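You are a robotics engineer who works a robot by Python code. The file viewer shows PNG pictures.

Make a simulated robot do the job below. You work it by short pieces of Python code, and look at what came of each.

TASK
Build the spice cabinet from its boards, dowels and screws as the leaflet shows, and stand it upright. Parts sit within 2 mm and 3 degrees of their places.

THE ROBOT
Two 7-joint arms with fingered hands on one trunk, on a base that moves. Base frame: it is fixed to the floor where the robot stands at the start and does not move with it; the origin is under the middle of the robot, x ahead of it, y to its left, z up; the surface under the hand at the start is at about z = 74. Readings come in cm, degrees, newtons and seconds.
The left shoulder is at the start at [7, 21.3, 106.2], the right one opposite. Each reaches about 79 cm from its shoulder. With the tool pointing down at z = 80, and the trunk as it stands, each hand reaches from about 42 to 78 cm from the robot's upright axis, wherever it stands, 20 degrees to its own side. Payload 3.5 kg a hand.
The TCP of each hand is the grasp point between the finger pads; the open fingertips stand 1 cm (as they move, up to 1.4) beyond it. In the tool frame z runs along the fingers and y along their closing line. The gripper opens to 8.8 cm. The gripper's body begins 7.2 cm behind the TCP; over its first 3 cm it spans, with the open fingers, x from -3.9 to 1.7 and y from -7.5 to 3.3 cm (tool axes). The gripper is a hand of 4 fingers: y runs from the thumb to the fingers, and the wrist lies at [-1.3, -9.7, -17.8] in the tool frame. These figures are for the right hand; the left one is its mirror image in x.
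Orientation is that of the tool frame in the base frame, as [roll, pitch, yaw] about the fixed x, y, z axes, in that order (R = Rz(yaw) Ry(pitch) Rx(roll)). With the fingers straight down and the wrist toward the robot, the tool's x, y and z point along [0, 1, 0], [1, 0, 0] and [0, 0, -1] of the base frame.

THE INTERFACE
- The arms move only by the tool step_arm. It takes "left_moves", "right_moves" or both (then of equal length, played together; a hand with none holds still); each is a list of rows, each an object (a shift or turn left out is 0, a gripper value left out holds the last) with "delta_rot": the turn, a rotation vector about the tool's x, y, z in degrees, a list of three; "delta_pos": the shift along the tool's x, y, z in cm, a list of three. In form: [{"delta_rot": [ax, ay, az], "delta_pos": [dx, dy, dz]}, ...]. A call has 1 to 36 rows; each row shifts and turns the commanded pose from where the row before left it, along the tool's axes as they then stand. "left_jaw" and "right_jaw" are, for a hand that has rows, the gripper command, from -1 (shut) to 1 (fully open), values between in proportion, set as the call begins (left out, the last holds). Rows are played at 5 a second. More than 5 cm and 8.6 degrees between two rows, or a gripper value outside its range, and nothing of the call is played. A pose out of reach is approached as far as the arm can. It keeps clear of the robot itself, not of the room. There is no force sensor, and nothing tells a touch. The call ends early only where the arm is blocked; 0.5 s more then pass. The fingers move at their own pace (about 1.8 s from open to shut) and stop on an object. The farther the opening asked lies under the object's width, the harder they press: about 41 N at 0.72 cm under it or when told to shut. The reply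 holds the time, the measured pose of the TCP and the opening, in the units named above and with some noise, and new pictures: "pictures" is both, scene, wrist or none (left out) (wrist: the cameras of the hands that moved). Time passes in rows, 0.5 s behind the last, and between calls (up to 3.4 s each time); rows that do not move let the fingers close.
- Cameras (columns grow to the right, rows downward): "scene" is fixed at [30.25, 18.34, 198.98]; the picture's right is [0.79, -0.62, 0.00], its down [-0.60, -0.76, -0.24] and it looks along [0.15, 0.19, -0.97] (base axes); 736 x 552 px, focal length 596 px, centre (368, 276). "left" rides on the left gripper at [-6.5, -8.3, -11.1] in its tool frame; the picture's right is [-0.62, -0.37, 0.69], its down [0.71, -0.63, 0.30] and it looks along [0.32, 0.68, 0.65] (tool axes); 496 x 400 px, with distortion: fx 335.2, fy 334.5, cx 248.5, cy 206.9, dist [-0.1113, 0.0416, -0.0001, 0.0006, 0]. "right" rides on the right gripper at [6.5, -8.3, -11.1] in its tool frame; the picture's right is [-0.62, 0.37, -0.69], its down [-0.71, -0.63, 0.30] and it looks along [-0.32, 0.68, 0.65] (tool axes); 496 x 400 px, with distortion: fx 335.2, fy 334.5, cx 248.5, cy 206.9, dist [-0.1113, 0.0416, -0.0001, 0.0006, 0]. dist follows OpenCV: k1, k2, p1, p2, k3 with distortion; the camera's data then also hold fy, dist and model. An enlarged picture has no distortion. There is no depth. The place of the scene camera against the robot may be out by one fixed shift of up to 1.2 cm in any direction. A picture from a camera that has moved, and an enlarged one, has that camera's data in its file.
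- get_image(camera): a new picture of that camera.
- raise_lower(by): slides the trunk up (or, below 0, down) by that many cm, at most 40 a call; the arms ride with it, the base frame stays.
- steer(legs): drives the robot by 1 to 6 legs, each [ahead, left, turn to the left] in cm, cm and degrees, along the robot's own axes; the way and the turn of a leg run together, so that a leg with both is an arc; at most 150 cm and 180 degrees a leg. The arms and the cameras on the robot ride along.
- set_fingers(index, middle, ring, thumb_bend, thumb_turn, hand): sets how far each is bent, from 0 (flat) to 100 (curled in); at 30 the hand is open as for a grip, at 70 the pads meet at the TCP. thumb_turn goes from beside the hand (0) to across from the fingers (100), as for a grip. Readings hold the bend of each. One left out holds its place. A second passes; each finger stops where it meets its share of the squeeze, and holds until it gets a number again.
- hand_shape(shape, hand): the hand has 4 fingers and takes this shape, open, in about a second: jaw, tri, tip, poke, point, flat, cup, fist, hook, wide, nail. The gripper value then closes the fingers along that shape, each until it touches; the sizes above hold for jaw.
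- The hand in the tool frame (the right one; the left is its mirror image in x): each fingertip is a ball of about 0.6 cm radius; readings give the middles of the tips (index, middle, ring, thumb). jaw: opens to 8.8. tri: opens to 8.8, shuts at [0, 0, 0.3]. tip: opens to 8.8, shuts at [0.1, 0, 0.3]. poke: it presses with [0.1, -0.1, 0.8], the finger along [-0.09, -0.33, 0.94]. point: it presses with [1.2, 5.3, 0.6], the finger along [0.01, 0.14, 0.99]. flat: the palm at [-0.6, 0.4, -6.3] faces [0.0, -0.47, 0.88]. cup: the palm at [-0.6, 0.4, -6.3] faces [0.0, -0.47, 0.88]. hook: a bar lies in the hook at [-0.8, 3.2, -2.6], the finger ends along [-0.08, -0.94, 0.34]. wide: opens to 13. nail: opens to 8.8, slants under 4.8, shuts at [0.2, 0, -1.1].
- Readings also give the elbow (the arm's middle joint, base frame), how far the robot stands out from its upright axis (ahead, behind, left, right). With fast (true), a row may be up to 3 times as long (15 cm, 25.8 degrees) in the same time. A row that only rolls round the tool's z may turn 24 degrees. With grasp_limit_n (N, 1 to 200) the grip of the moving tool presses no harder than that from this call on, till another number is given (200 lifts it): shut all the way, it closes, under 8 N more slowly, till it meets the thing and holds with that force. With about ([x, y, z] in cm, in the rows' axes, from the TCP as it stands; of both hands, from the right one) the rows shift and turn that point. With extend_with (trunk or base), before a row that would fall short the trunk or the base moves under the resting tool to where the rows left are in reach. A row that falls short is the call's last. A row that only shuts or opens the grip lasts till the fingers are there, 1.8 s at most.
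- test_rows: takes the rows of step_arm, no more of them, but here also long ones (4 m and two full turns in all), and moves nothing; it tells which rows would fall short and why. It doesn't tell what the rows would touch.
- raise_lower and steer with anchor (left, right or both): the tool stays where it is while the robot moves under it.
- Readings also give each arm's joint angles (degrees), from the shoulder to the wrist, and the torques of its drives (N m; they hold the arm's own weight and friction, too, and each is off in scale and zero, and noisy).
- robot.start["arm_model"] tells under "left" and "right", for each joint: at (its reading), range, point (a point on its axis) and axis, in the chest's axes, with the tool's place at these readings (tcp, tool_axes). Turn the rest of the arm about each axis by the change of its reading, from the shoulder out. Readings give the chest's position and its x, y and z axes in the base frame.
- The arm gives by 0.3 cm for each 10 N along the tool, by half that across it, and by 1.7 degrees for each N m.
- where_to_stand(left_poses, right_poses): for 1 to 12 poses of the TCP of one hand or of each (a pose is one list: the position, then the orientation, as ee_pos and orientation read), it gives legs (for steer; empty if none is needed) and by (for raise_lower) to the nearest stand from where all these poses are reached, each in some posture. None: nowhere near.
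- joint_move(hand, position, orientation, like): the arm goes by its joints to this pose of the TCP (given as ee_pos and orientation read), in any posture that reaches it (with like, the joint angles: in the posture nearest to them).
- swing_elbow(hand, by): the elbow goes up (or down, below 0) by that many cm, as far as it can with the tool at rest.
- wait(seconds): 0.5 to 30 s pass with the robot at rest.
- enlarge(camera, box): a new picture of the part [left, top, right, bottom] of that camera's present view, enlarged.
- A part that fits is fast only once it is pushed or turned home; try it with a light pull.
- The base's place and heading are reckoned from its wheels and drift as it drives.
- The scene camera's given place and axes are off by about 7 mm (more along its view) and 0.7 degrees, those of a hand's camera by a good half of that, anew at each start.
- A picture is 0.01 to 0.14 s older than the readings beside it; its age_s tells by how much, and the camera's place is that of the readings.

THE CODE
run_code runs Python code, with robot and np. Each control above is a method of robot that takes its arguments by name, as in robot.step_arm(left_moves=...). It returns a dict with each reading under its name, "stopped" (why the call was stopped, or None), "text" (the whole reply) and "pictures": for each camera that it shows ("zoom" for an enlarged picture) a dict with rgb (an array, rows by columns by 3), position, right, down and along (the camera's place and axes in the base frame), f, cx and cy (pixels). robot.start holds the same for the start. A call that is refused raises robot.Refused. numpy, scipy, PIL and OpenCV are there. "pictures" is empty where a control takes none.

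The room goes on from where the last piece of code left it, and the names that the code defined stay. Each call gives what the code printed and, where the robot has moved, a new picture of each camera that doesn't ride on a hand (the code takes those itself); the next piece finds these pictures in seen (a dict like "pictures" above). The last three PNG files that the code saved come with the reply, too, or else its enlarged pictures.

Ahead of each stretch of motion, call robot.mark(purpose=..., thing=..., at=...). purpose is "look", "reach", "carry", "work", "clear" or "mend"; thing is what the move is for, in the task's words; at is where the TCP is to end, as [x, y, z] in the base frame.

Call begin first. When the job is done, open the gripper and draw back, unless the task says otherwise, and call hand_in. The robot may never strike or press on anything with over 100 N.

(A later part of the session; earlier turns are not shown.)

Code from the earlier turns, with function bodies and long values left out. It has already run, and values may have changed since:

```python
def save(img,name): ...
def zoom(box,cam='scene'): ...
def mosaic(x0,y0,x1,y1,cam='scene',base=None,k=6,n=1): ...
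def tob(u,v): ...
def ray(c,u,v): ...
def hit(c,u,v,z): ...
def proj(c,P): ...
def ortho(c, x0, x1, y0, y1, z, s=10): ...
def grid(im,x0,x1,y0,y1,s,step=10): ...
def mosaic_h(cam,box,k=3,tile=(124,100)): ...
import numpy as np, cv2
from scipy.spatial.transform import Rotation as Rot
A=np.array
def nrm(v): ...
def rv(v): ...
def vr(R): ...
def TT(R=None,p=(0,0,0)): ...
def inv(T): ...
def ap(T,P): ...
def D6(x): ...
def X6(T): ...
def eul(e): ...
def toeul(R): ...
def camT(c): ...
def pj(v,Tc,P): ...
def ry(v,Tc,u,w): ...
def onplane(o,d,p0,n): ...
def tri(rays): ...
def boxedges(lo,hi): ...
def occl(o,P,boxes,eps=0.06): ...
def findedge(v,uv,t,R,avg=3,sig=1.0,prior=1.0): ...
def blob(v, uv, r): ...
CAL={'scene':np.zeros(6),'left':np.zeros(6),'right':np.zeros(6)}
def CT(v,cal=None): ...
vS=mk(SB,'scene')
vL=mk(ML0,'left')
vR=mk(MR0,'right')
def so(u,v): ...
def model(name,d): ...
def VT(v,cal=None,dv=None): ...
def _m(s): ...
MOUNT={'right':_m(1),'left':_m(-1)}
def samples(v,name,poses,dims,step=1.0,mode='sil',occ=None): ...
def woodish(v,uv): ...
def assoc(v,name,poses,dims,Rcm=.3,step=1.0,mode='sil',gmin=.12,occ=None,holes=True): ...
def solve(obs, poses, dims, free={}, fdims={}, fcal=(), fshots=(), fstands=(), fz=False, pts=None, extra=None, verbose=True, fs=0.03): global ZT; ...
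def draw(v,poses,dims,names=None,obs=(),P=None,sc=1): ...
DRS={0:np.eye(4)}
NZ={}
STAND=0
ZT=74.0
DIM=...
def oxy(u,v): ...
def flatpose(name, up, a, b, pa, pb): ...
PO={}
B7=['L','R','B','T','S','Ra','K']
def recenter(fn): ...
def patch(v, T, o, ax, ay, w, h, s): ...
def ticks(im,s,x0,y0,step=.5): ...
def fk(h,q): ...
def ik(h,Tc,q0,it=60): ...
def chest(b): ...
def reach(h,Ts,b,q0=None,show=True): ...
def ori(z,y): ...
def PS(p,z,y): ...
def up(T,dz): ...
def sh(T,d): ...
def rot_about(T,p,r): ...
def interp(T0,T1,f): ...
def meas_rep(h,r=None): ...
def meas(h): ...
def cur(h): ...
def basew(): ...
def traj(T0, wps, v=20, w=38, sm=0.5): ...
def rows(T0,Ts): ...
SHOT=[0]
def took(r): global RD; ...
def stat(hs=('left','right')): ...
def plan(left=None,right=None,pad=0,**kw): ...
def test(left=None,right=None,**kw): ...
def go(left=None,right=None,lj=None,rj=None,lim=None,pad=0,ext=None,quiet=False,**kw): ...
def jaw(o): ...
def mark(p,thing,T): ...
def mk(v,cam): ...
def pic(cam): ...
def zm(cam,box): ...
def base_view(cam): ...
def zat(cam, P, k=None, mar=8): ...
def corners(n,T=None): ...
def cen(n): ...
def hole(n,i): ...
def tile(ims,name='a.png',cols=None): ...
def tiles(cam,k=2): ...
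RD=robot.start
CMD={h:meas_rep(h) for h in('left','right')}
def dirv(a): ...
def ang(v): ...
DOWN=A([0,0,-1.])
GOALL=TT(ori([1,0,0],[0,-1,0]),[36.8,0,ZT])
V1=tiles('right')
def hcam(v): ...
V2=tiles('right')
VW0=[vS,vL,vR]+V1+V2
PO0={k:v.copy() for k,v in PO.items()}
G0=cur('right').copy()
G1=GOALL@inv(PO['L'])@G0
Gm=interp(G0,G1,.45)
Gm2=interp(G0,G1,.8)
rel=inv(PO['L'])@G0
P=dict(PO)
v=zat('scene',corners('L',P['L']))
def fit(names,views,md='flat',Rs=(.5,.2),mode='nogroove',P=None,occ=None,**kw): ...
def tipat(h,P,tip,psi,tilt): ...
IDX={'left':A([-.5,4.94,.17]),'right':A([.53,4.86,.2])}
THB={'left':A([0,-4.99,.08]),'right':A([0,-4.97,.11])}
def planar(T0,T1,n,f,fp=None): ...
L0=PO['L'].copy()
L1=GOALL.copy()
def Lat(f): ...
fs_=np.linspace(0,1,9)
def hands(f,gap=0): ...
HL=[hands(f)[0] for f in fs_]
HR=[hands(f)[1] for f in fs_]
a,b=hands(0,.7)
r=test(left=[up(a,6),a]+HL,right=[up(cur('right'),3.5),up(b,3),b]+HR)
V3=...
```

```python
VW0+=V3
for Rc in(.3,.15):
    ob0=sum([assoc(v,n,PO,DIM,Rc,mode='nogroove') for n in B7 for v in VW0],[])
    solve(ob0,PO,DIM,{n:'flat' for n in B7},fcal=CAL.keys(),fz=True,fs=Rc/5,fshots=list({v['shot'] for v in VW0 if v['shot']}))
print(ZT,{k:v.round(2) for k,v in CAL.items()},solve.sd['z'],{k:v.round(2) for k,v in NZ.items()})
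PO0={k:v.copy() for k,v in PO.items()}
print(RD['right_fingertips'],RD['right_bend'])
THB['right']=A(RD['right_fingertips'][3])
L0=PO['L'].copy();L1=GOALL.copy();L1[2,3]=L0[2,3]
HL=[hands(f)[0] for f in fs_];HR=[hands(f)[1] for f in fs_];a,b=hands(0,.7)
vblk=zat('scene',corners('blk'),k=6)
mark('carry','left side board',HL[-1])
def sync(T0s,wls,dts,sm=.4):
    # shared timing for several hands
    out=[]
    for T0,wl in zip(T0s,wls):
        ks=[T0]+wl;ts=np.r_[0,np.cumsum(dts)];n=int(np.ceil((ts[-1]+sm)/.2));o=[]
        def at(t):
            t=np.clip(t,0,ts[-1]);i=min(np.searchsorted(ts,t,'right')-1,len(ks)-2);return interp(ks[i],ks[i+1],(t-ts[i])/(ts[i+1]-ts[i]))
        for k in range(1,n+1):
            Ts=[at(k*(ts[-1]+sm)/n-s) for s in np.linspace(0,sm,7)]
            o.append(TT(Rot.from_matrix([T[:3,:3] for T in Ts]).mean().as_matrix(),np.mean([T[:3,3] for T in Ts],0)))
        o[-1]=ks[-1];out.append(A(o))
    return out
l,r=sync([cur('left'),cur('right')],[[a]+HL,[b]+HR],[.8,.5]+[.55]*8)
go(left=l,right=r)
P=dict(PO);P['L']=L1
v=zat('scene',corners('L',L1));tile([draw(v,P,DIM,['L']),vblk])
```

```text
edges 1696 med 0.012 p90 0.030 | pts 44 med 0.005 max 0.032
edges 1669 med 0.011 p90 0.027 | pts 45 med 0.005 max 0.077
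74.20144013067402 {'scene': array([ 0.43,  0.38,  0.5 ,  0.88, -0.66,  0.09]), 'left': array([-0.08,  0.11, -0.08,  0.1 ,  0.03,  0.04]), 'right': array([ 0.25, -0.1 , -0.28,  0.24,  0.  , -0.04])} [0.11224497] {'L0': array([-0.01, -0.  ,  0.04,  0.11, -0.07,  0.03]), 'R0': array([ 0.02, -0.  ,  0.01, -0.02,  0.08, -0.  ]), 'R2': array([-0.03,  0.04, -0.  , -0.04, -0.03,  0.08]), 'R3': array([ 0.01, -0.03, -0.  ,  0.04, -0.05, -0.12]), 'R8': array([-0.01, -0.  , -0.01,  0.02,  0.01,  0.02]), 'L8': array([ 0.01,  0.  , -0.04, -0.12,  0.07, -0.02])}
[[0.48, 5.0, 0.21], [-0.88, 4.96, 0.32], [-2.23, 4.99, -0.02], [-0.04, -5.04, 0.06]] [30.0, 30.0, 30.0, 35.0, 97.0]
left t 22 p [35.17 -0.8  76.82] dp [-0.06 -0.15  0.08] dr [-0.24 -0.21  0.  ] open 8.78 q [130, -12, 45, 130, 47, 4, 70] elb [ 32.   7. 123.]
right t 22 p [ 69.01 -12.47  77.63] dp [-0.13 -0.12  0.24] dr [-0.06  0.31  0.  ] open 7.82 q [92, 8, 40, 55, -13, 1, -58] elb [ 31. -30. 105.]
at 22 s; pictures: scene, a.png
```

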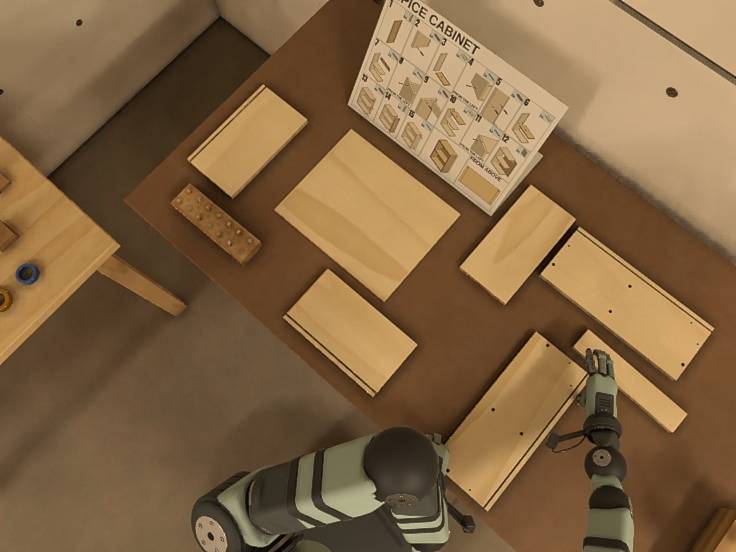

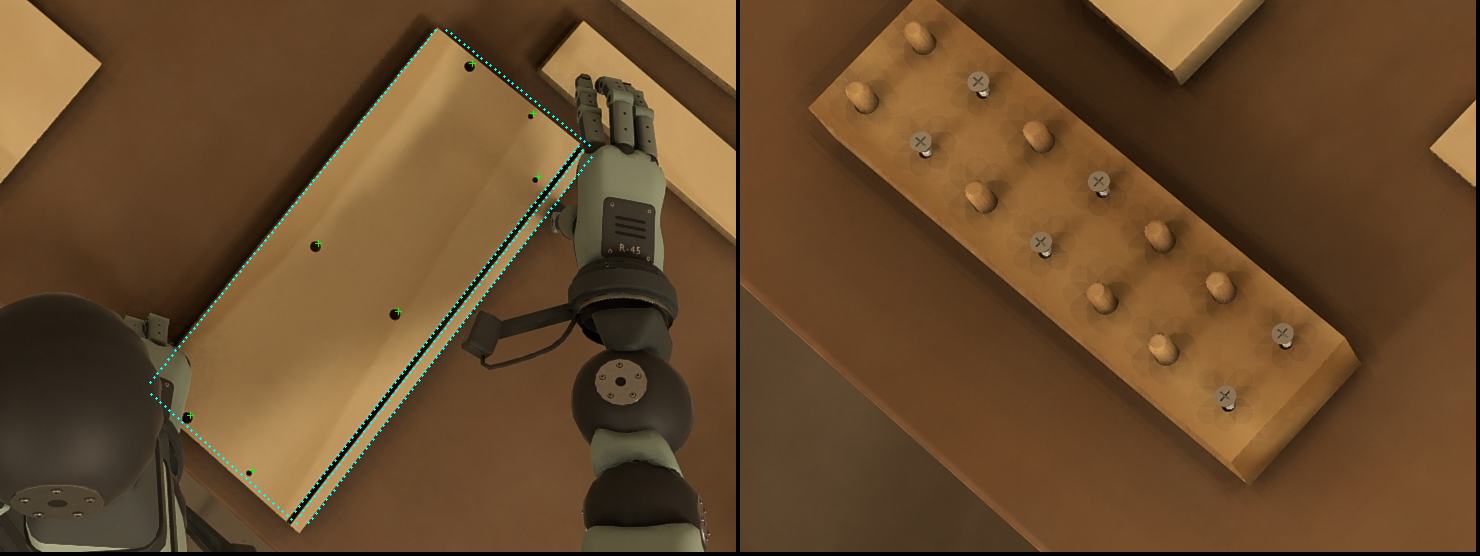

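```python
print(RD['right_fingertips'],RD['right_bend'])
PO['L']=L1.copy();fit('L',[v,pic('left'),pic('right')]);print(X6(PO['L']@inv(L1)).round(2),hole('L',0).round(2))
# block items from the scene picture (top centres), pixel positions in vblk
px={'d0':(1160,343),'d1':(1218,281),'d2':(1099,292),'d3':(1157,230),'d4':(978,191),'d5':(1035,130),'d6':(859,91),'d7':(917,31),'s0':(1225,396),'s1':(1283,334),'s2':(1041,243),'s3':(1099,181),'s4':(921,142),'s5':(978,81)}
IT={k:onplane(*ry(vblk,VT(vblk),u-740,w),[0,0,ZT+3.5],[0,0,1]) for k,(u,w) in px.items()}
for k in IT: print(k,IT[k].round(2))
# grip on the bottom board, in cabinet axes
def endgrip(n,y=6.,depth=2.8,pre=20,side=1):
    m=model(n,DIM);zc=(m['lo'][2]+m['hi'][2])/2;s,c=np.sin(np.radians(pre)),np.cos(np.radians(pre))
    return PS([26.5-depth,y,zc],[-c,-s,0],[0,0,side])
gB=endgrip('B')
B1=TT(np.stack([[-1,0,0],[0,-1,0],[0,0,1]],1).astype(float),[0,0,0]);B1=sh(B1,A([41.5,20,ZT+.75])-corners('B',B1).mean(0))
Tpick=B1@gB;Tplace=PO['L']@gB
def tipT(T,a): return rot_about(T,ap(PO['L'],[0,0,0]),PO['L'][:3,2]*a)
print(Tpick.round(2),Tplace.round(2),tipT(Tplace,-90).round(2))
piv=A([54,20,ZT])
raise_=[Tpick,rot_about(Tpick,piv,[0,30,0]),rot_about(Tpick,piv,[0,60,0]),up(Tplace,4),Tplace,tipT(Tplace,-45),tipT(Tplace,-90)]
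for b in([-22,5,0,95],[-15,5,0,100],[-15,-5,0,100],[-22,-5,0,90]):
    print(b);reach('left',raise_,b)
```

```text
[[0.48, 5.0, 0.21], [-0.88, 4.96, 0.32], [-2.23, 4.99, -0.02], [-0.02, -4.65, 0.04]] [30.0, 30.0, 30.0, 38.0, 98.0]
edges 216 med 0.034 p90 0.132 | pts 12 med 0.016 max 0.183
[-0.32  0.18  0.    0.    0.   -0.12] [37.22 -3.4  75.7 ]
d0 [42.44 61.07 77.7 ]
d1 [45.47 61.13 77.7 ]
d2 [42.38 64.07 77.7 ]
d3 [45.41 64.14 77.7 ]
d4 [42.24 70.08 77.7 ]
d5 [45.25 70.19 77.7 ]
d6 [42.12 76.11 77.7 ]
d7 [45.15 76.18 77.7 ]
s0 [42.55 57.94 77.7 ]
s1 [45.56 57.99 77.7 ]
s2 [42.33 66.95 77.7 ]
s3 [45.38 67.04 77.7 ]
s4 [42.21 72.98 77.7 ]
s5 [45.23 73.1  77.7 ]
[[-0.34  0.    0.94 31.8 ]
 [ 0.94  0.    0.34 21.  ]
 [ 0.    1.    0.   74.95]
 [ 0.    0.    0.    1.  ]] [[ 0.    1.    0.   37.21]
 [ 0.94 -0.    0.34 -5.9 ]
 [ 0.34  0.   -0.94 97.9 ]
 [ 0.    0.    0.    1.  ]] [[ 0.    1.   -0.   37.28]
 [ 0.34 -0.   -0.94 23.8 ]
 [-0.94 -0.   -0.34 80.2 ]
 [ 0.    0.    0.    1.  ]]
[-22, 5, 0, 95]
 q [ 90.   3.  21. 101.   0. 113. -27.] err 13.8 mar 2 elb [15. 27. 92.] wr [13. 16. 65.]
 q [112.  31.  48. 123.   1. 104. -65.] err 0.0 mar 11 elb [ 10.  40. 103.] wr [15. 16. 86.]
 q [  65.   18.  141.   97.   -1.   92. -153.] err 0.0 mar 6 elb [12. 34. 85.] wr [ 27.  16. 104.]
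 q [ 107.  -21.  145.   21.   -7.  103. -160.] err 16.1 mar 2 elb [ 10.  14. 105.] wr [ 32.   0. 119.]
 q [  98.  -21.  145.   31.   -5.  105. -157.] err 12.7 mar 2 elb [ 11.  14. 101.] wr [ 32.  -2. 115.]
 q [  62.   -6.  145.   95.  -41.  113. -170.] err 10.6 mar 2 elb [12. 22. 84.] wr [ 23.  10. 107.]
 q [  28.   -4.  145.  117.  -82.  113. -170.] err 28.1 mar 2 elb [ 1. 23. 70.] wr [16. 16. 88.]
[-15, 5, 0, 100]
 q [ 77.   0.  20. 108.   0. 113. -24.] err 23.5 mar 2 elb [20. 26. 91.] wr [ 8. 16. 66.]
 q [109.  24.  38. 133.   0. 113. -54.] err 3.3 mar 2 elb [ 19.  37. 107.] wr [15. 16. 86.]
 q [  61.   30.  127.  116.  -15.  101. -151.] err 0.0 mar 14 elb [16. 39. 89.] wr [ 27.  16. 104.]
 q [  88.  -21.  137.   58.  -11.  113. -157.] err 7.8 mar 2 elb [ 19.  14. 101.] wr [ 31.  -6. 119.]
 q [  82.  -21.  134.   63.  -10.  113. -154.] err 5.9 mar 2 elb [19. 14. 98.] wr [ 30.  -8. 115.]
 q [  53.    2.  145.  114.  -48.  113. -170.] err 6.5 mar 2 elb [17. 26. 84.] wr [ 26.  15. 109.]
 q [  16.   -1.  145.  129.  -82.  113. -170.] err 25.8 mar 2 elb [ 3. 24. 72.] wr [19. 19. 90.]
[-15, -5, 0, 100]
 q [ -11.  -21. -145.  101.   33.  -42.  154.] err 4.4 mar 2 elb [-11.   7.  72.] wr [14. 20. 65.]
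 q [  -2.  -21. -145.  141.   17.   31.  149.] err 14.2 mar 2 elb [-6.  7. 72.] wr [12. 24. 87.]
 q [  34.    1. -145.  127.   36.   94.  170.] err 17.4 mar 2 elb [11. 19. 77.] wr [ 21.  29. 102.]
 q [  54.  -21. -145.  115.   67.  113.  170.] err 29.7 mar 2 elb [16.  7. 86.] wr [ 26.  18. 107.]
 q [  49.  -21. -145.  117.   71.  113.  170.] err 30.2 mar 2 elb [15.  7. 84.] wr [ 26.  18. 104.]
 q [  55.  -18. -145.  115.    9.  113.  170.] err 9.6 mar 2 elb [17.  9. 86.] wr [ 27.  26. 108.]
 q [ 66. -12. -91.  91.  -1. 113. 150.] err 7.1 mar 2 elb [19. 13. 88.] wr [27. 41. 85.]
[-22, -5, 0, 90]
 q [103.  13.  10. 113.   0. 113. -16.] err 12.0 mar 2 elb [14. 22. 94.] wr [13. 16. 65.]
 q [130.  47.  42. 129.  28.  88. -43.] err 0.0 mar 15 elb [  3.  37. 102.] wr [15. 16. 86.]
 q [136.  33.  58.  90.  60.  27. -41.] err 0.0 mar 24 elb [  4.  30. 108.] wr [ 27.  16. 104.]
 q [128. -21. -14.   5. -36. -91.  47.] err 3.3 mar 2 elb [  9.   6. 105.] wr [ 29.  -8. 120.]
 q [124. -21. -18.   4. -57. -88.  68.] err 2.5 mar 2 elb [ 10.   7. 104.] wr [ 28.  -9. 116.]
 q [151.  -5. -30.  77. -57. -25.  40.] err 0.0 mar 18 elb [  2.  15. 115.] wr [ 28.  21. 111.]
 q [120.  54.  17.  74. -43. -35.  12.] err 0.0 mar 41 elb [ 2. 40. 97.] wr [28. 41. 85.]
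at 25 s; pictures: none, as the robot has not moved
```

```python
SEEDS=[[60,30,0,80,0,0,0],[90,60,60,90,0,60,-60],[90,60,-60,90,0,60,60],[130,10,-40,90,-40,-20,0],[130,10,40,90,40,-20,0],[40,30,120,90,0,40,-120],[40,30,-120,90,0,40,120]]
import itertools,time
t0=time.time()
for bu,bv,bz in itertools.product([-30,-20],[-5,10],[65,75,85]):
    print(bu,bv,bz,[round(reach('left',[T],[bu,bv,0,bz],show=False)) for T in raise_[:3]])
print(time.time()-t0)
for bu,bv,bz in itertools.product([-20,-10],[-15,-5,10],[100,112]):
    print(bu,bv,bz,[round(reach('left',[T],[bu,bv,0,bz],show=False)) for T in raise_[3:]])
```

```text
-30 -5 65 [17, 33, -33]
-30 -5 75 [5, 40, 23]
-30 -5 85 [8, 35, 35]
-30 10 65 [9, 24, -51]
-30 10 75 [-9, 28, 5]
-30 10 85 [-15, 25, 23]
-20 -5 65 [6, 10, 21]
-20 -5 75 [-60, 14, 17]
-20 -5 85 [-20, 10, 20]
-20 10 65 [-42, 12, 4]
-20 10 75 [-109, 10, 17]
-20 10 85 [-88, 7, 19]
12.082086324691772
-20 -15 100 [18, 20, 30, 51]
-20 -15 112 [21, 21, 47, 6]
-20 -5 100 [-22, 1, 32, 67]
-20 -5 112 [5, 6, 41, 54]
-20 10 100 [-181, -165, 37, 50]
-20 10 112 [-136, -125, 44, 64]
-10 -15 100 [12, 14, 18, 62]
-10 -15 112 [19, 20, 25, 53]
-10 -5 100 [9, 10, 22, 43]
-10 -5 112 [9, 8, 17, 61]
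-10 10 100 [-140, -120, 25, 27]
-10 10 112 [-78, -59, 20, 44]
at 25 s; pictures: none, as the robot has not moved
```

```python
def sidegrip(n,depth=3.2,pre=0,x=14.):
    m=model(n,DIM);zc=(m['lo'][2]+m['hi'][2])/2;s,c=np.sin(np.radians(pre)),np.cos(np.radians(pre))
    return PS([x,m['hi'][1]-depth,zc],[s,-c,0],[0,0,1])
B1=sh(PO['B'],[-8.3,0,0])
for pre in(0,20):
    g=sidegrip('B',pre=pre);Tp=B1@g;print(pre,Tp[:3,2].round(2),Tp[:3,3].round(1))
    for bu,bv in itertools.product([-32,-22],[15,30,45]):
        print(bu,bv,[round(reach('right',[Tp],[bu,bv,0,bz],show=False)) for bz in(62,72,82,95)])
    Tq=PO['L']@g
    for bu,bv in itertools.product([-22,-10],[-5,10,25]):
        print(' place',bu,bv,[round(reach('right',[Tq,tipT(Tq,-45),tipT(Tq,-90)],[bu,bv,0,bz],show=False)) for bz in(85,100,112)])
```

```text
0 [1. 0. 0.] [33.1 29.3 75. ]
-32 15 [9, 4, -47, -94]
-32 30 [27, 17, 10, 12]
-32 45 [28, 16, 15, 14]
-22 15 [14, 6, -5, -80]
-22 30 [13, -4, -27, 9]
-22 45 [16, -2, 6, 12]
 place -22 -5 [-182, -109, -89]
 place -22 10 [10, 17, 19]
 place -22 25 [25, 33, 22]
 place -10 -5 [-90, -67, -65]
 place -10 10 [18, 16, 16]
 place -10 25 [16, 20, 22]
20 [0.94 0.34 0.  ] [33.1 29.3 75. ]
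-32 15 [20, 18, 12, -43]
-32 30 [27, 22, 20, 19]
-32 45 [36, 27, 24, 20]
-22 15 [16, 9, 11, 11]
-22 30 [21, 14, 15, 17]
-22 45 [20, 22, 20, 18]
 place -22 -5 [-54, 5, 8]
 place -22 10 [29, 33, 31]
 place -22 25 [29, 33, -4]
 place -10 -5 [10, 10, 12]
 place -10 10 [22, 15, 22]
 place -10 25 [20, 16, 20]
at 25 s; pictures: none, as the robot has not moved
```

```python
g=sidegrip('B',pre=22);Tp=B1@g;Tq=PO['L']@g
h0=hole('L',0)
TD=PS(IT['d0'],DOWN,dirv(0));TI=PS(h0+[0,0,2],DOWN,dirv(-40));TPR=PS(h0+[0,0,25],nrm([.2,-.2,-1]),dirv(-45))
hook=tipat('right',[53,29.3,ZT+1],[-.9,5,.3],0,15)
for b in([-15,12,0,98],[-15,18,0,98],[-18,18,0,98],[-15,15,-10,98],[-15,20,-15,98],[-15,15,10,98],[-15,18,0,90],[-15,18,0,106]):
    print(b,'R',[round(reach('right',Ts,b,show=False)) for Ts in([hook],[Tp],[Tq,tipT(Tq,-45),tipT(Tq,-90)])],'L',[round(reach('left',[T],b,show=False)) for T in(TD,TI,TPR)])
```

```text
[-15, 12, 0, 98] R [-183, 8, 27] L [42, 18, 26]
[-15, 18, 0, 98] R [-121, 13, 31] L [43, 5, 14]
[-18, 18, 0, 98] R [-113, 14, 33] L [43, -13, 11]
[-15, 15, -10, 98] R [-261, 6, 35] L [35, 25, 33]
[-15, 20, -15, 98] R [-252, 12, 37] L [33, 22, 30]
[-15, 15, 10, 98] R [-43, 11, 21] L [48, -58, 7]
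[-15, 18, 0, 90] R [-109, 9, 29] L [32, 3, 8]
[-15, 18, 0, 106] R [-93, 8, 27] L [48, 6, 17]
at 25 s; pictures: none, as the robot has not moved
```

```python
def BT(b): return TT(rv([0,0,b[2]]),[b[0],b[1],0])
def drive(b,anchor=None):
    global STAND
    d=inv(BT(basew()))@BT(b);a=vr(d[:3,:3])[2];x,y=d[:2,3]
    if abs(a)>1e-3:
        th=np.radians(a);V=A([[np.sin(th),-(1-np.cos(th))],[1-np.cos(th),np.sin(th)]])/th;x,y=np.linalg.solve(V,[x,y])
    kw=dict(anchor=anchor) if anchor else {}
    b0=RD['robot x, y, heading'];r=took(robot.steer(legs=[[round(float(x),2),round(float(y),2),round(float(a),2)]],**kw))
    DRS[STAND+1]=DRS[STAND].copy();STAND+=1
    M=BT(r['robot x, y, heading'])@inv(BT(b0))
    for h in CMD:
        if anchor not in(h,'both'): CMD[h]=M@CMD[h]
    print('base',basew().round(1));return r
def lift(dz,anchor=None):
    z0=RD['chest position'][2];r=took(robot.raise_lower(by=float(dz),**(dict(anchor=anchor) if anchor else {})))
    for h in CMD:
        if anchor not in(h,'both'): CMD[h]=up(CMD[h],dz if abs(r['chest position'][2]-z0-dz)<.3 else r['chest position'][2]-z0)
    print('chest z',r['chest position'][2]);return r
def pre_drive(T,b): return BT(basew())@inv(BT(b))@T
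bN=[-15,17,-5]
TA=PS(IT['d0']+[0,0,11],DOWN,dirv(0))
RR=PS([28,-8,97],nrm([.35,.1,-1]),dirv(15))
l0,r0=cur('left'),cur('right')
mark('clear','left side board',up(l0,8))
go(left=[sh(l0,[0,.6,.3]),sh(l0,[1,1.5,8]),pre_drive(TA,bN)],right=[sh(r0,[0,-.6,.3]),sh(r0,[-2,-1.5,8]),pre_drive(RR,bN)])
mark('reach','dowel',IT['d0'])
drive(bN);stat()
took(robot.hand_shape(shape='tri',hand='left'));print(RD['left_fingertips'],RD['left_bend'],RD['left_opening'])
V4=tiles('left');V4r=tiles('right')
tile([draw(v,PO,DIM,B7,P=A(list(IT.values()))) for v in V4],'a.png',cols=2)
tile([draw(v,PO,DIM,B7) for v in V4r],'b.png',cols=2)
```

```text
left t 30 p [61.28 37.65 88.55] dp [-0.16 -0.16 -0.15] dr [ 0.12  0.19 -0.1 ] open 8.79 q [152, 52, 0, 90, 22, -13, -52] elb [ 26.  40. 121.]
right t 30 p [ 39.5  -29.62  97.3 ] dp [-0.47 -0.2   0.3 ] dr [-0.16  0.07  0.  ] open 8.76 q [168, 70, 29, 142, 42, 16, -46] elb [  3. -50. 116.]
base [-14.9  17.1  -4.7 106. ]
left t 32 p [42.26 61.16 88.59] dp [-0.04 -0.32 -0.11] dr [ 0.1  0.1 -0.3] open 8.79 q [152, 52, 0, 90, 22, -13, -52] elb [  7.  60. 120.]
right t 32 p [27.69 -8.2  97.12] dp [-0.53 -0.54  0.12] dr [-0.11 -0.14 -0.3 ] open 8.76 q [168, 70, 29, 142, 42, 16, -46] elb [ -7. -32. 116.]
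[[-0.65, 4.91, 0.36], [0.7, 5.02, 0.36], [2.14, -0.64, -4.42], [-0.03, -4.99, 0.08]] [31.0, 30.0, 93.0, 30.0, 97.0] 8.71
at 33 s; pictures: scene, a.png, b.png
```

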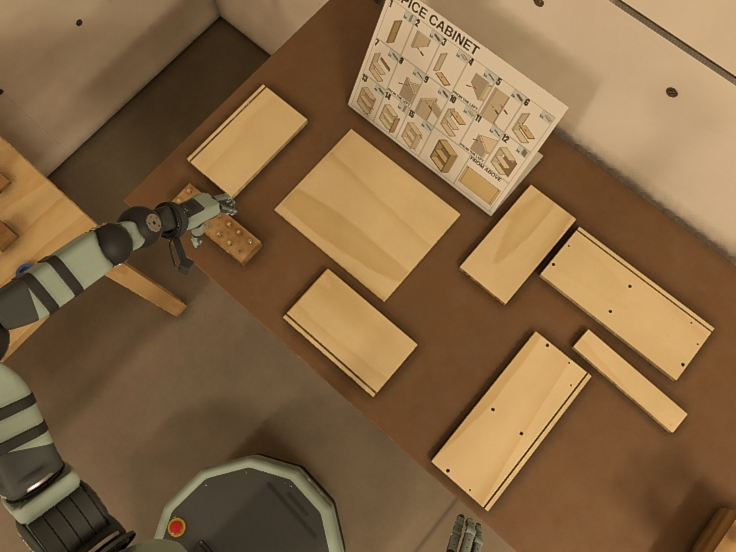

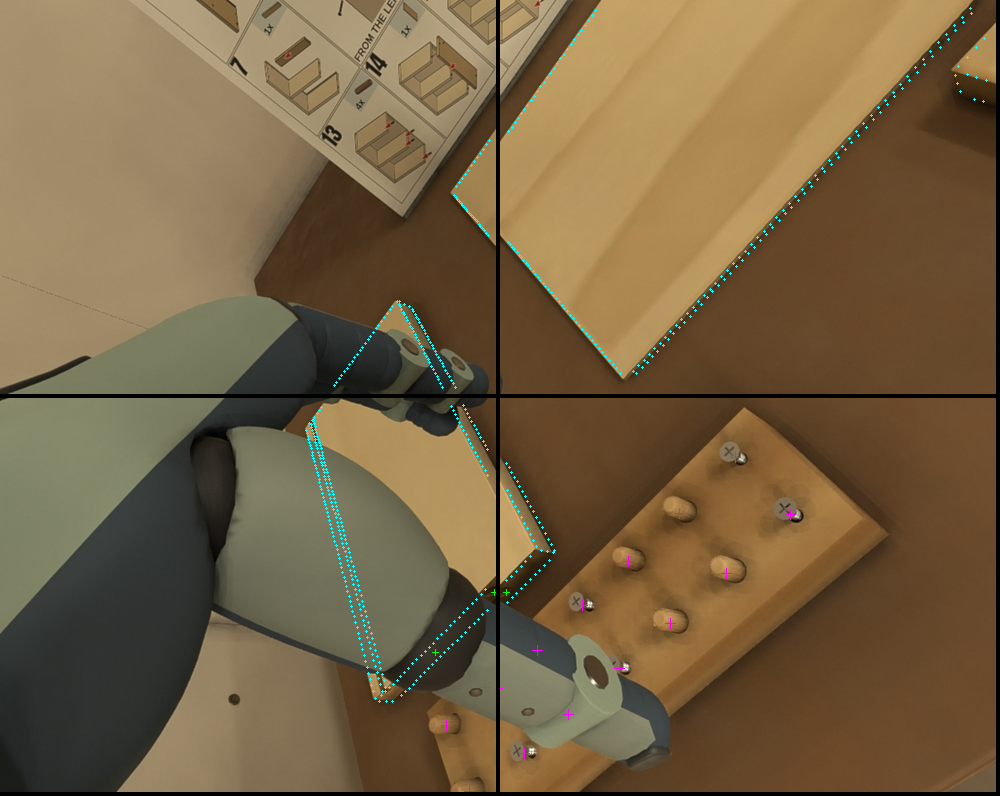

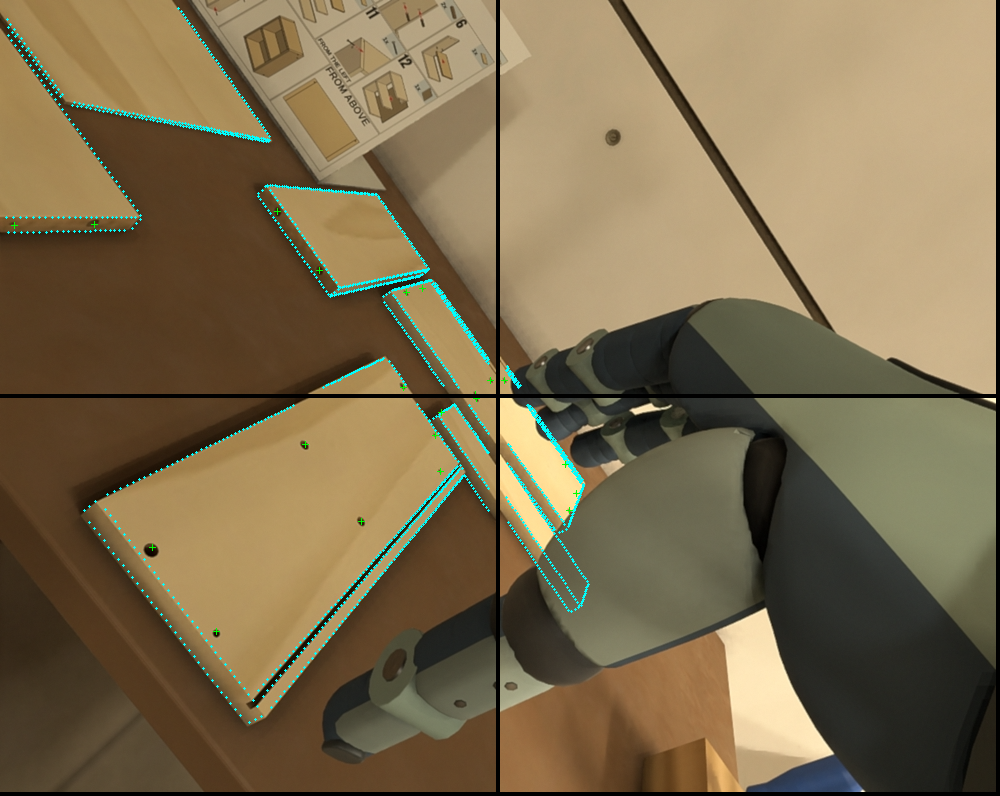

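```python
_model0=model
def model(name,d): return _model0(name.split('@')[0],d)
PC={**{n:PO[n].copy() for n in B7},'L@0':PO0['L'].copy()}
for o in ob0:
    if o['b']=='L': o['b']='L@0'
vS2=[zat('scene',corners('L')),zat('scene',corners('B'))]
for Rc in(.4,.15):
    ob1=sum([assoc(v,n,PC,DIM,Rc,mode='nogroove',occ=B7) for n in B7 for v in V4+V4r+vS2],[])
    solve(ob0+ob1,PC,DIM,{n:'flat' for n in PC},fcal=CAL.keys(),fz=True,fs=Rc/5,fshots=list({o['v']['shot'] for o in ob0+ob1 if o['v']['shot']}),fstands=[1])
print(ZT,{k:v.round(2) for k,v in CAL.items()},solve.sd['z'],solve.sd[('c','left')].round(2),{k:v.round(2) for k,v in NZ.items()},X6(DRS[1]@inv(DRS[0])).round(2))
for n in B7: PO[n]=PC[n].copy()
vb1=zat('left',[IT['d0'],IT['s1'],IT['d3']],k=4);vb2=zat('scene',IT['d0'],k=12)
tile([cv2.resize(vb1['rgb'],None,fx=2,fy=2,interpolation=cv2.INTER_CUBIC),vb2])
print(vb2['f'])
```

```text
edges 2409 med 0.013 p90 0.035 | pts 63 med 0.007 max 0.116
edges 2407 med 0.012 p90 0.038 | pts 64 med 0.006 max 0.109
74.15586228420834 {'scene': array([ 0.45,  0.44,  0.57,  0.9 , -0.66,  0.11]), 'left': array([-0.02,  0.12, -0.05,  0.16,  0.06,  0.11]), 'right': array([ 0.21, -0.09, -0.24,  0.21,  0.03,  0.  ])} [0.11051625] [0.07 0.06 0.1  0.08 0.07 0.07] {'L0': array([-0.  ,  0.02,  0.04,  0.1 , -0.06, -0.04]), 'R0': array([ 0.02, -0.  , -0.  , -0.01,  0.07, -0.03]), 'R2': array([-0.03,  0.04, -0.01, -0.04, -0.05,  0.05]), 'R3': array([ 0.01, -0.03, -0.01,  0.04, -0.07, -0.13]), 'R8': array([-0.02, -0.02, -0.02,  0.02,  0.01, -0.02]), 'L8': array([ 0.03,  0.01, -0.06, -0.13,  0.06, -0.07]), 'R12': array([ 0.02,  0.02,  0.04, -0.02,  0.05,  0.11]), 'L12': array([-0.03, -0.02,  0.02,  0.03, -0.  ,  0.13])} [ 0.09 -0.16  0.    0.    0.    0.16]
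7158.2
at 33 s; pictures: a.png
```

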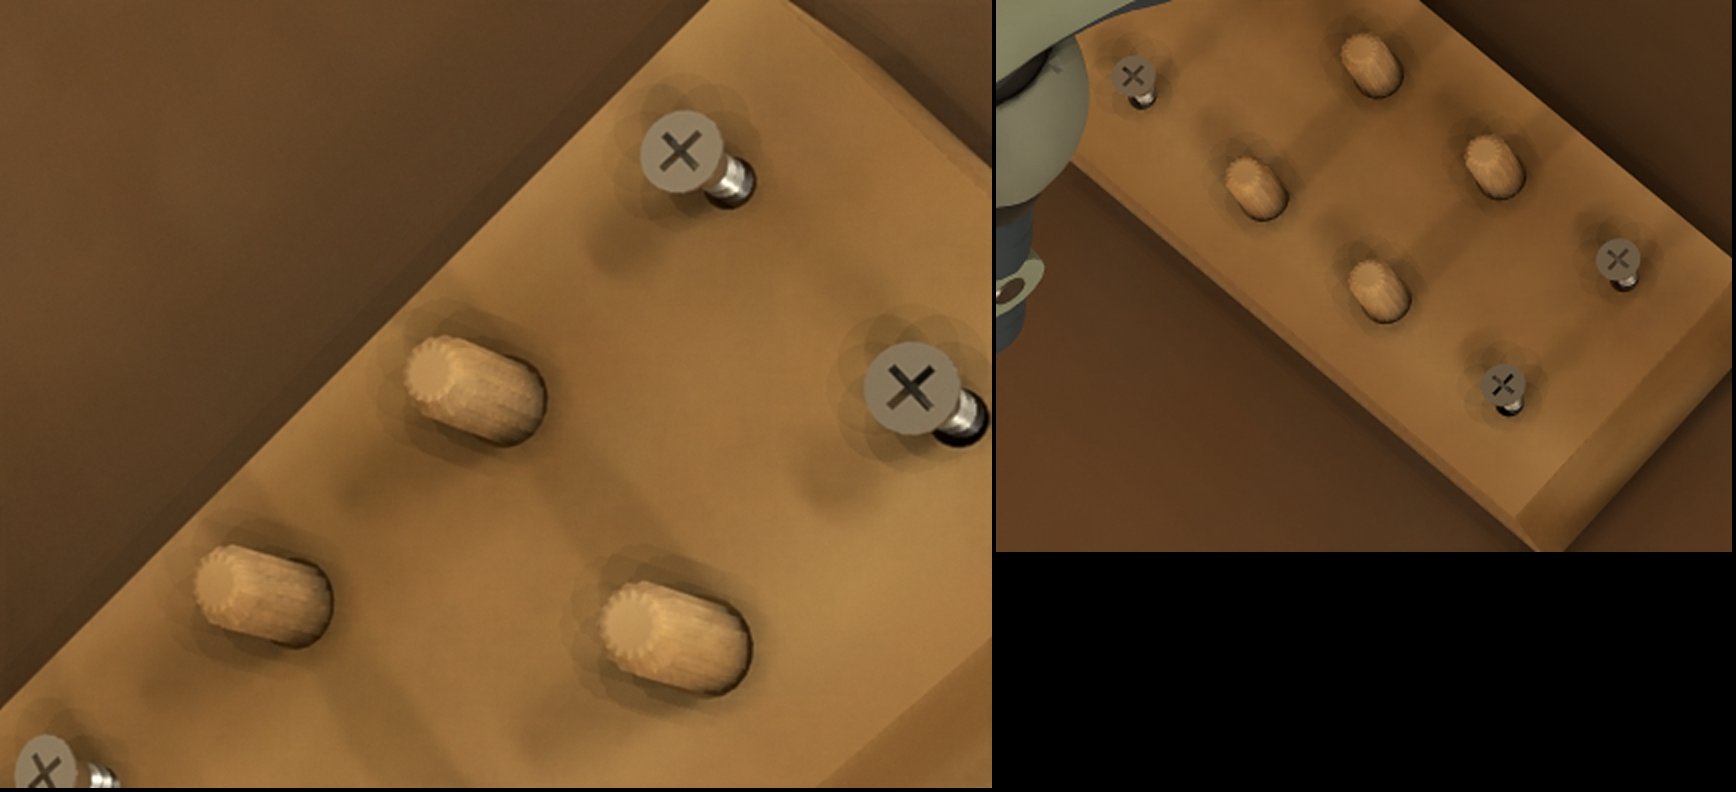

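```python
def R_(v,u,w,sc=1,off=(0,0)): return ry(v,VT(v),(u-off[0]+.5)/sc-.5,(w-off[1]+.5)/sc-.5)
cl={'s1':((680,151),(1618,259)),'s0':((910,388),(1503,385)),'d1':((429,373),(1484,153)),'d0':((628,625),(1367,277)),'d3':((216,579),(1360,51)),'s3':((45,771),(1133,75))}
for k,(a,b) in cl.items():
    P,e=tri([R_(vb1,*a,2),R_(vb2,*b,1,(996,0))]);print(k,P.round(2),np.round(e,2))
DIM.update(bh=2.5,bl=21.,bw=6.);PO['blk']=TT(rv([0,0,.8]),[43.8,66.8,ZT])
tile([draw(vblk,PO,DIM,['blk']),draw(V4[3],PO,DIM,['blk'])])
```

```text
s1 [45.55 57.83 78.11] [0. 0.]
s0 [42.55 57.76 78.07] [0.01 0.01]
d1 [45.37 60.83 78.63] [0.03 0.03]
d0 [42.36 60.77 78.64] [0.03 0.03]
d3 [45.27 63.76 78.76] [0.01 0.01]
s3 [41.92 63.51 84.56] [0.3 0.3]
at 33 s; pictures: a.png
```

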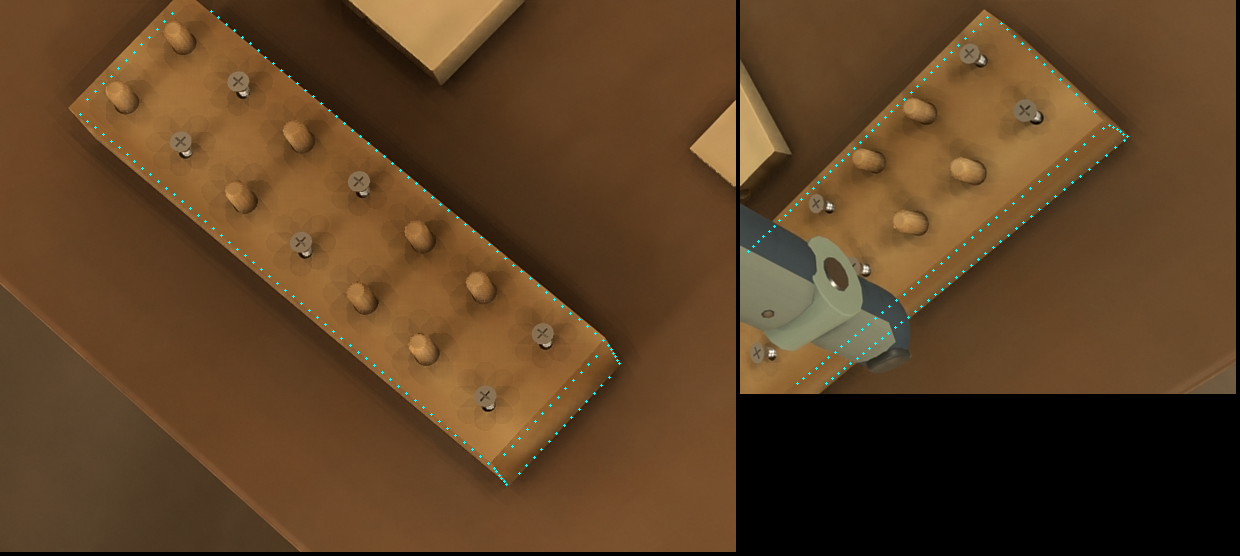

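```python
def sync_cmd(h,vs=()):
    Ts=[meas_rep(h)]+[v['T0']@inv(MOUNT[h]) for v in vs if v['cam']==h and v['shot']==h[0].upper()+str(SHOT[0])][:1]
    CMD[h]=TT(Rot.from_matrix([T[:3,:3] for T in Ts]).mean().as_matrix(),np.mean([T[:3,3] for T in Ts],0))
for h,vs in(('left',[vL,V3[0],V4[0]]),('right',[vR,V1[0],V2[0],V3[4],V4r[0]])):
    print(h,[X6(inv(v['H0']@MOUNT[h])@v['T0']).round(2) for v in vs if 'H0' in v])
DIM.update(bh=2.9)
fit('blk',[vblk,V4[3],vb1,vb2],fdims={'bh':.5,'bl':.5,'bw':.3},Rs=(.5,.3,.15));print(DIM['bh'],DIM['bl'],DIM['bw'],X6(PO['blk']).round(2))
sync_cmd('left',V4);sync_cmd('right',V4r)
D0=A([42.36,60.77,78.64])
mark('reach','dowel',D0)
go(left=[PS(D0+[0,0,3],DOWN,dirv(0))],lj=jaw(1.7),pad=4,v=12)
print(RD['left_fingertips'],RD['left_bend'])
vc=pic('left');vc1=zat('left',[D0,D0+[3,-3,-1]],k=3)
tile([vc,cv2.resize(vc1['rgb'],None,fx=2,fy=2,interpolation=cv2.INTER_CUBIC)])
```

```text
left [array([ 0.05, -0.02, -0.03,  0.09,  0.12, -0.06]), array([ 0.01, -0.18, -0.16,  0.06,  0.18, -0.15])]
right [array([-0.24,  0.01, -0.02,  0.07, -0.11,  0.04]), array([ 0.04,  0.16,  0.08,  0.09, -0.03,  0.11]), array([-0.  ,  0.04,  0.12,  0.07,  0.05,  0.07]), array([ 0.08,  0.06,  0.01,  0.11, -0.11, -0.03])]
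edges 200 med 0.003 p90 0.025 | pts 0 med 0.000 max 0.000
3.078710095412501 21.059186932237804 6.227296030331498 [43.65 66.81 74.16  0.    0.    1.25]
left t 35 p [42.3  60.65 81.6 ] dp [-0.06 -0.12 -0.04] dr [0.1  0.1  0.16] open 1.56 q [140, 55, 2, 89, 15, -6, -52] elb [  9.  61. 118.]
[[-0.71, 1.37, 0.27], [0.74, 1.35, 0.31], [2.17, -0.53, -4.66], [0.0, -1.59, 0.31]] [62.0, 62.0, 95.0, 63.0, 100.0]
at 35 s; pictures: scene, a.png
```

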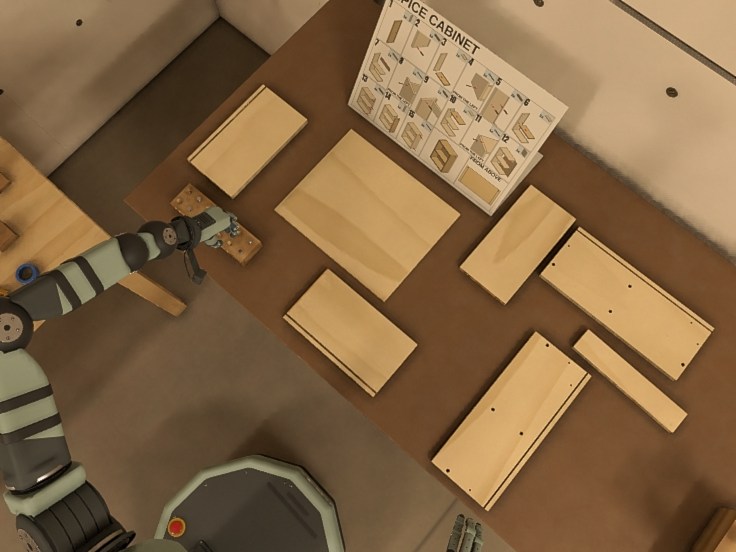

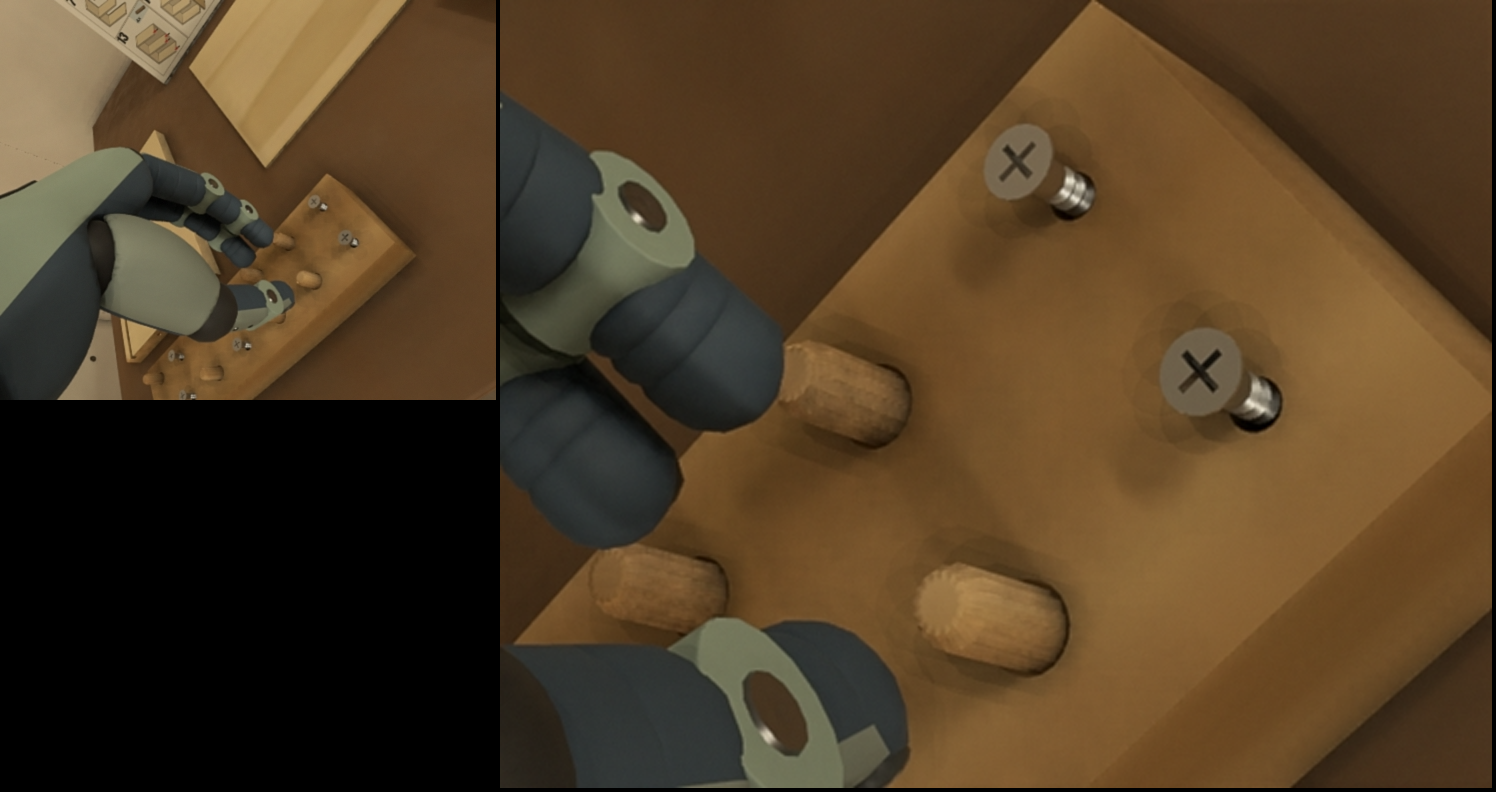

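```python
cl2={'s1':(1017,160),'s0':(1200,370),'d0':(938,602)}
for k,c in cl2.items():
    a,b=cl[k];P,e=tri([R_(vb1,*a,2),R_(vb2,*b,1,(996,0)),R_(vc1,*c,2,(500,0))]);P2,e2=tri([R_(vb1,*a,2),R_(vc1,*c,2,(500,0))]);print(k,P.round(2),np.round(e,2),P2.round(2),np.round(e2,2))
print(X6(inv(cur('left'))@hcam(vc1)).round(2),X6(inv(cur('left'))@meas('left')).round(2))
def circ(im,v,P,r,sc=1,col=(0,255,255)):
    for p in np.atleast_2d(P):
        q=pj(v,VT(v),p)[0];z=np.linalg.norm(p-VT(v)[:3,3]);zz=ap(inv(VT(v)),p)[2]
        cv2.circle(im,tuple((((q+.5)*sc-.5)*8).round().astype(int)),int(8*sc*r*v['f']/zz),col,1,cv2.LINE_AA,3)
    return im
im=draw(vc1,PO,DIM,['blk'],P=A([D0]),sc=2)
circ(im,vc1,ap(hcam(vc1),vc1['tips']),.6,2);tile([im])
```

```text
s1 [45.57 57.87 78.  ] [0.05 0.01 0.04] [45.74 57.92 77.75] [0.03 0.03]
s0 [42.57 57.81 77.94] [0.05 0.01 0.04] [42.71 57.86 77.65] [0.03 0.03]
d0 [42.38 60.84 78.5 ] [0.05 0.04 0.05] [42.48 60.92 78.31] [0.04 0.04]
[-0.05 -0.16 -0.05  0.19 -0.12 -0.17] [-0.12 -0.06  0.04  0.1   0.1  -0.16]
at 35 s; pictures: a.png
```

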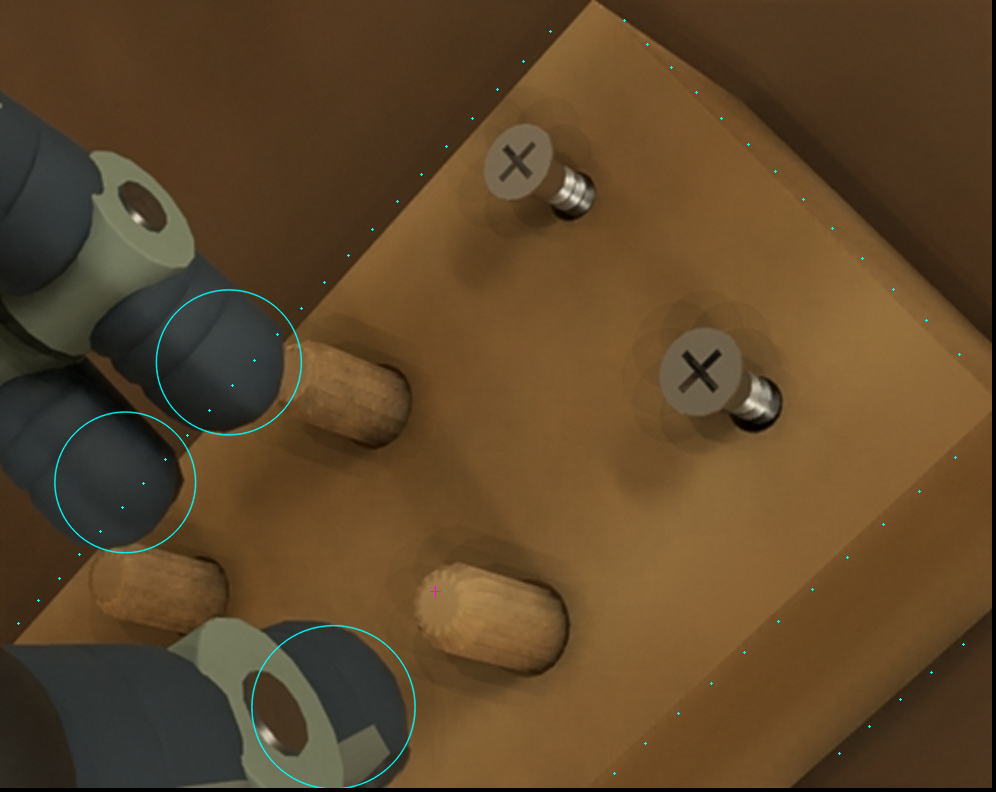

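```python
SIGN=[.06,.06,.06,.1,.1,.1]
def rel_to(h,v,T):
    # command that moves the hand from where view v saw it to world pose T
    return cur(h)@inv(hcam(v))@T
D0=onplane(*R_(vc1,938,602,2,(500,0)),[0,0,78.5],[0,0,1]);print(D0)
Tg=rel_to('left',vc1,PS(D0+[0.03,0,-.2],DOWN,dirv(0)))
go(left=[up(Tg,1.5),(Tg,3)],v=6)
def grip(h,j,lim=None,n=1):
    a={h+'_moves':[{} for _ in range(n)],h+'_jaw':j}
    a[h+'_moves']=[dict(delta_pos=[0,0,0],delta_rot=[0,0,0]) for _ in range(n)]
    if lim: a['grasp_limit_n']=lim
    r=took(robot.step_arm(**a));print(h,'open',r[h+'_opening'],r[h+'_fingertips'],r[h+'_bend']);return r
va=zat('left',D0,k=3)
grip('left',-1,25);stat('left')
vb=zat('left',D0,k=3);tile([va,vb])
```

```text
[42.34097064 60.86995929 78.5       ]
left t 37 p [42.5  61.03 78.14] dp [-0.04  0.11 -0.11] dr [ 0.18  0.09 -0.18] open 1.54 q [132, 55, 4, 86, 10, -4, -53] elb [ 10.  61. 116.]
left open 0.0 [[-0.83, 0.6, 0.37], [0.71, 0.18, 0.07], [2.08, -0.53, -4.8], [0.25, -0.43, 0.2]] [68.0, 72.0, 96.0, 70.0, 100.0]
left t 38 p [42.49 61.02 78.15] dp [-0.05  0.1  -0.1 ] dr [ 0.18  0.19 -0.28] open 0.0 q [132, 55, 4, 86, 10, -4, -53] elb [ 10.  61. 116.]
at 39 s; pictures: scene, a.png
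```

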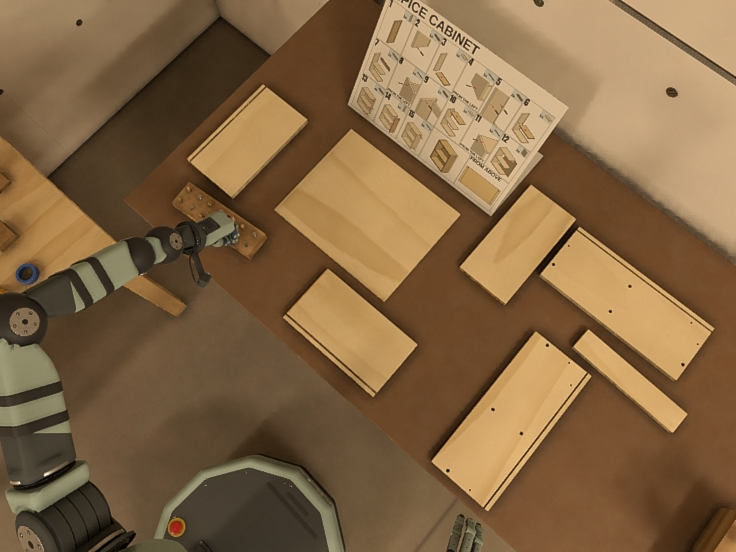

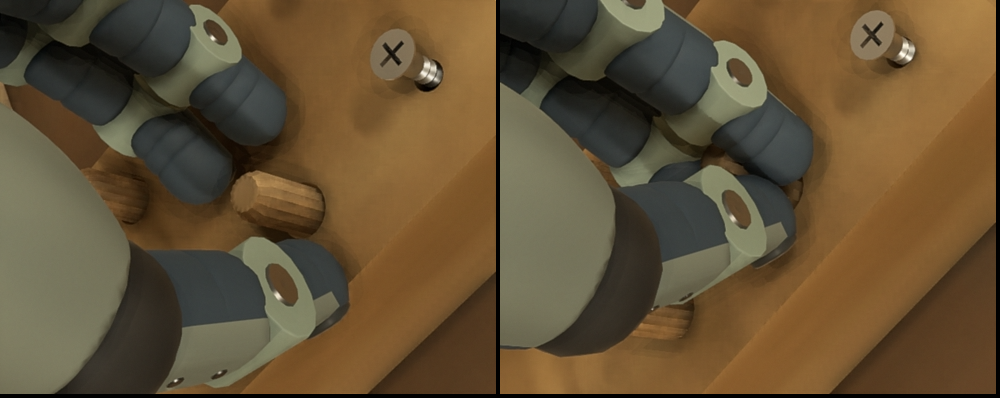

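```python
vs=zat('scene',corners('blk'),k=6);vz=zat('left',D0,k=6)
old=PO['blk'].copy();P=dict(PO);P['blk']=rot_about(old,[43.5,75,ZT],[0,0,4])
fit('blk',[vs,pic('left')],P=P,Rs=(.8,.4,.2));print(X6(P['blk']).round(2),X6(old).round(2))
Dn=ap(P['blk']@inv(old),D0);print(Dn,ap(inv(hcam(vz)),Dn).round(2))
im=draw(vz,P,DIM,[],P=A([Dn,Dn-[0,0,1.35]]),sc=2);circ(im,vz,ap(hcam(vz),vz['tips']),.6,2)
tile([draw(vs,P,DIM,['blk']),im])
```

```text
edges 110 med 0.054 p90 0.128 | pts 0 med 0.000 max 0.000
[44.67 66.79 74.16  0.    0.    5.58] [43.65 66.81 74.16  0.    0.    1.25]
[43.8152352  60.77011516 78.5       ] [-0.14  1.31 -0.3 ]
at 43 s; pictures: a.png
```

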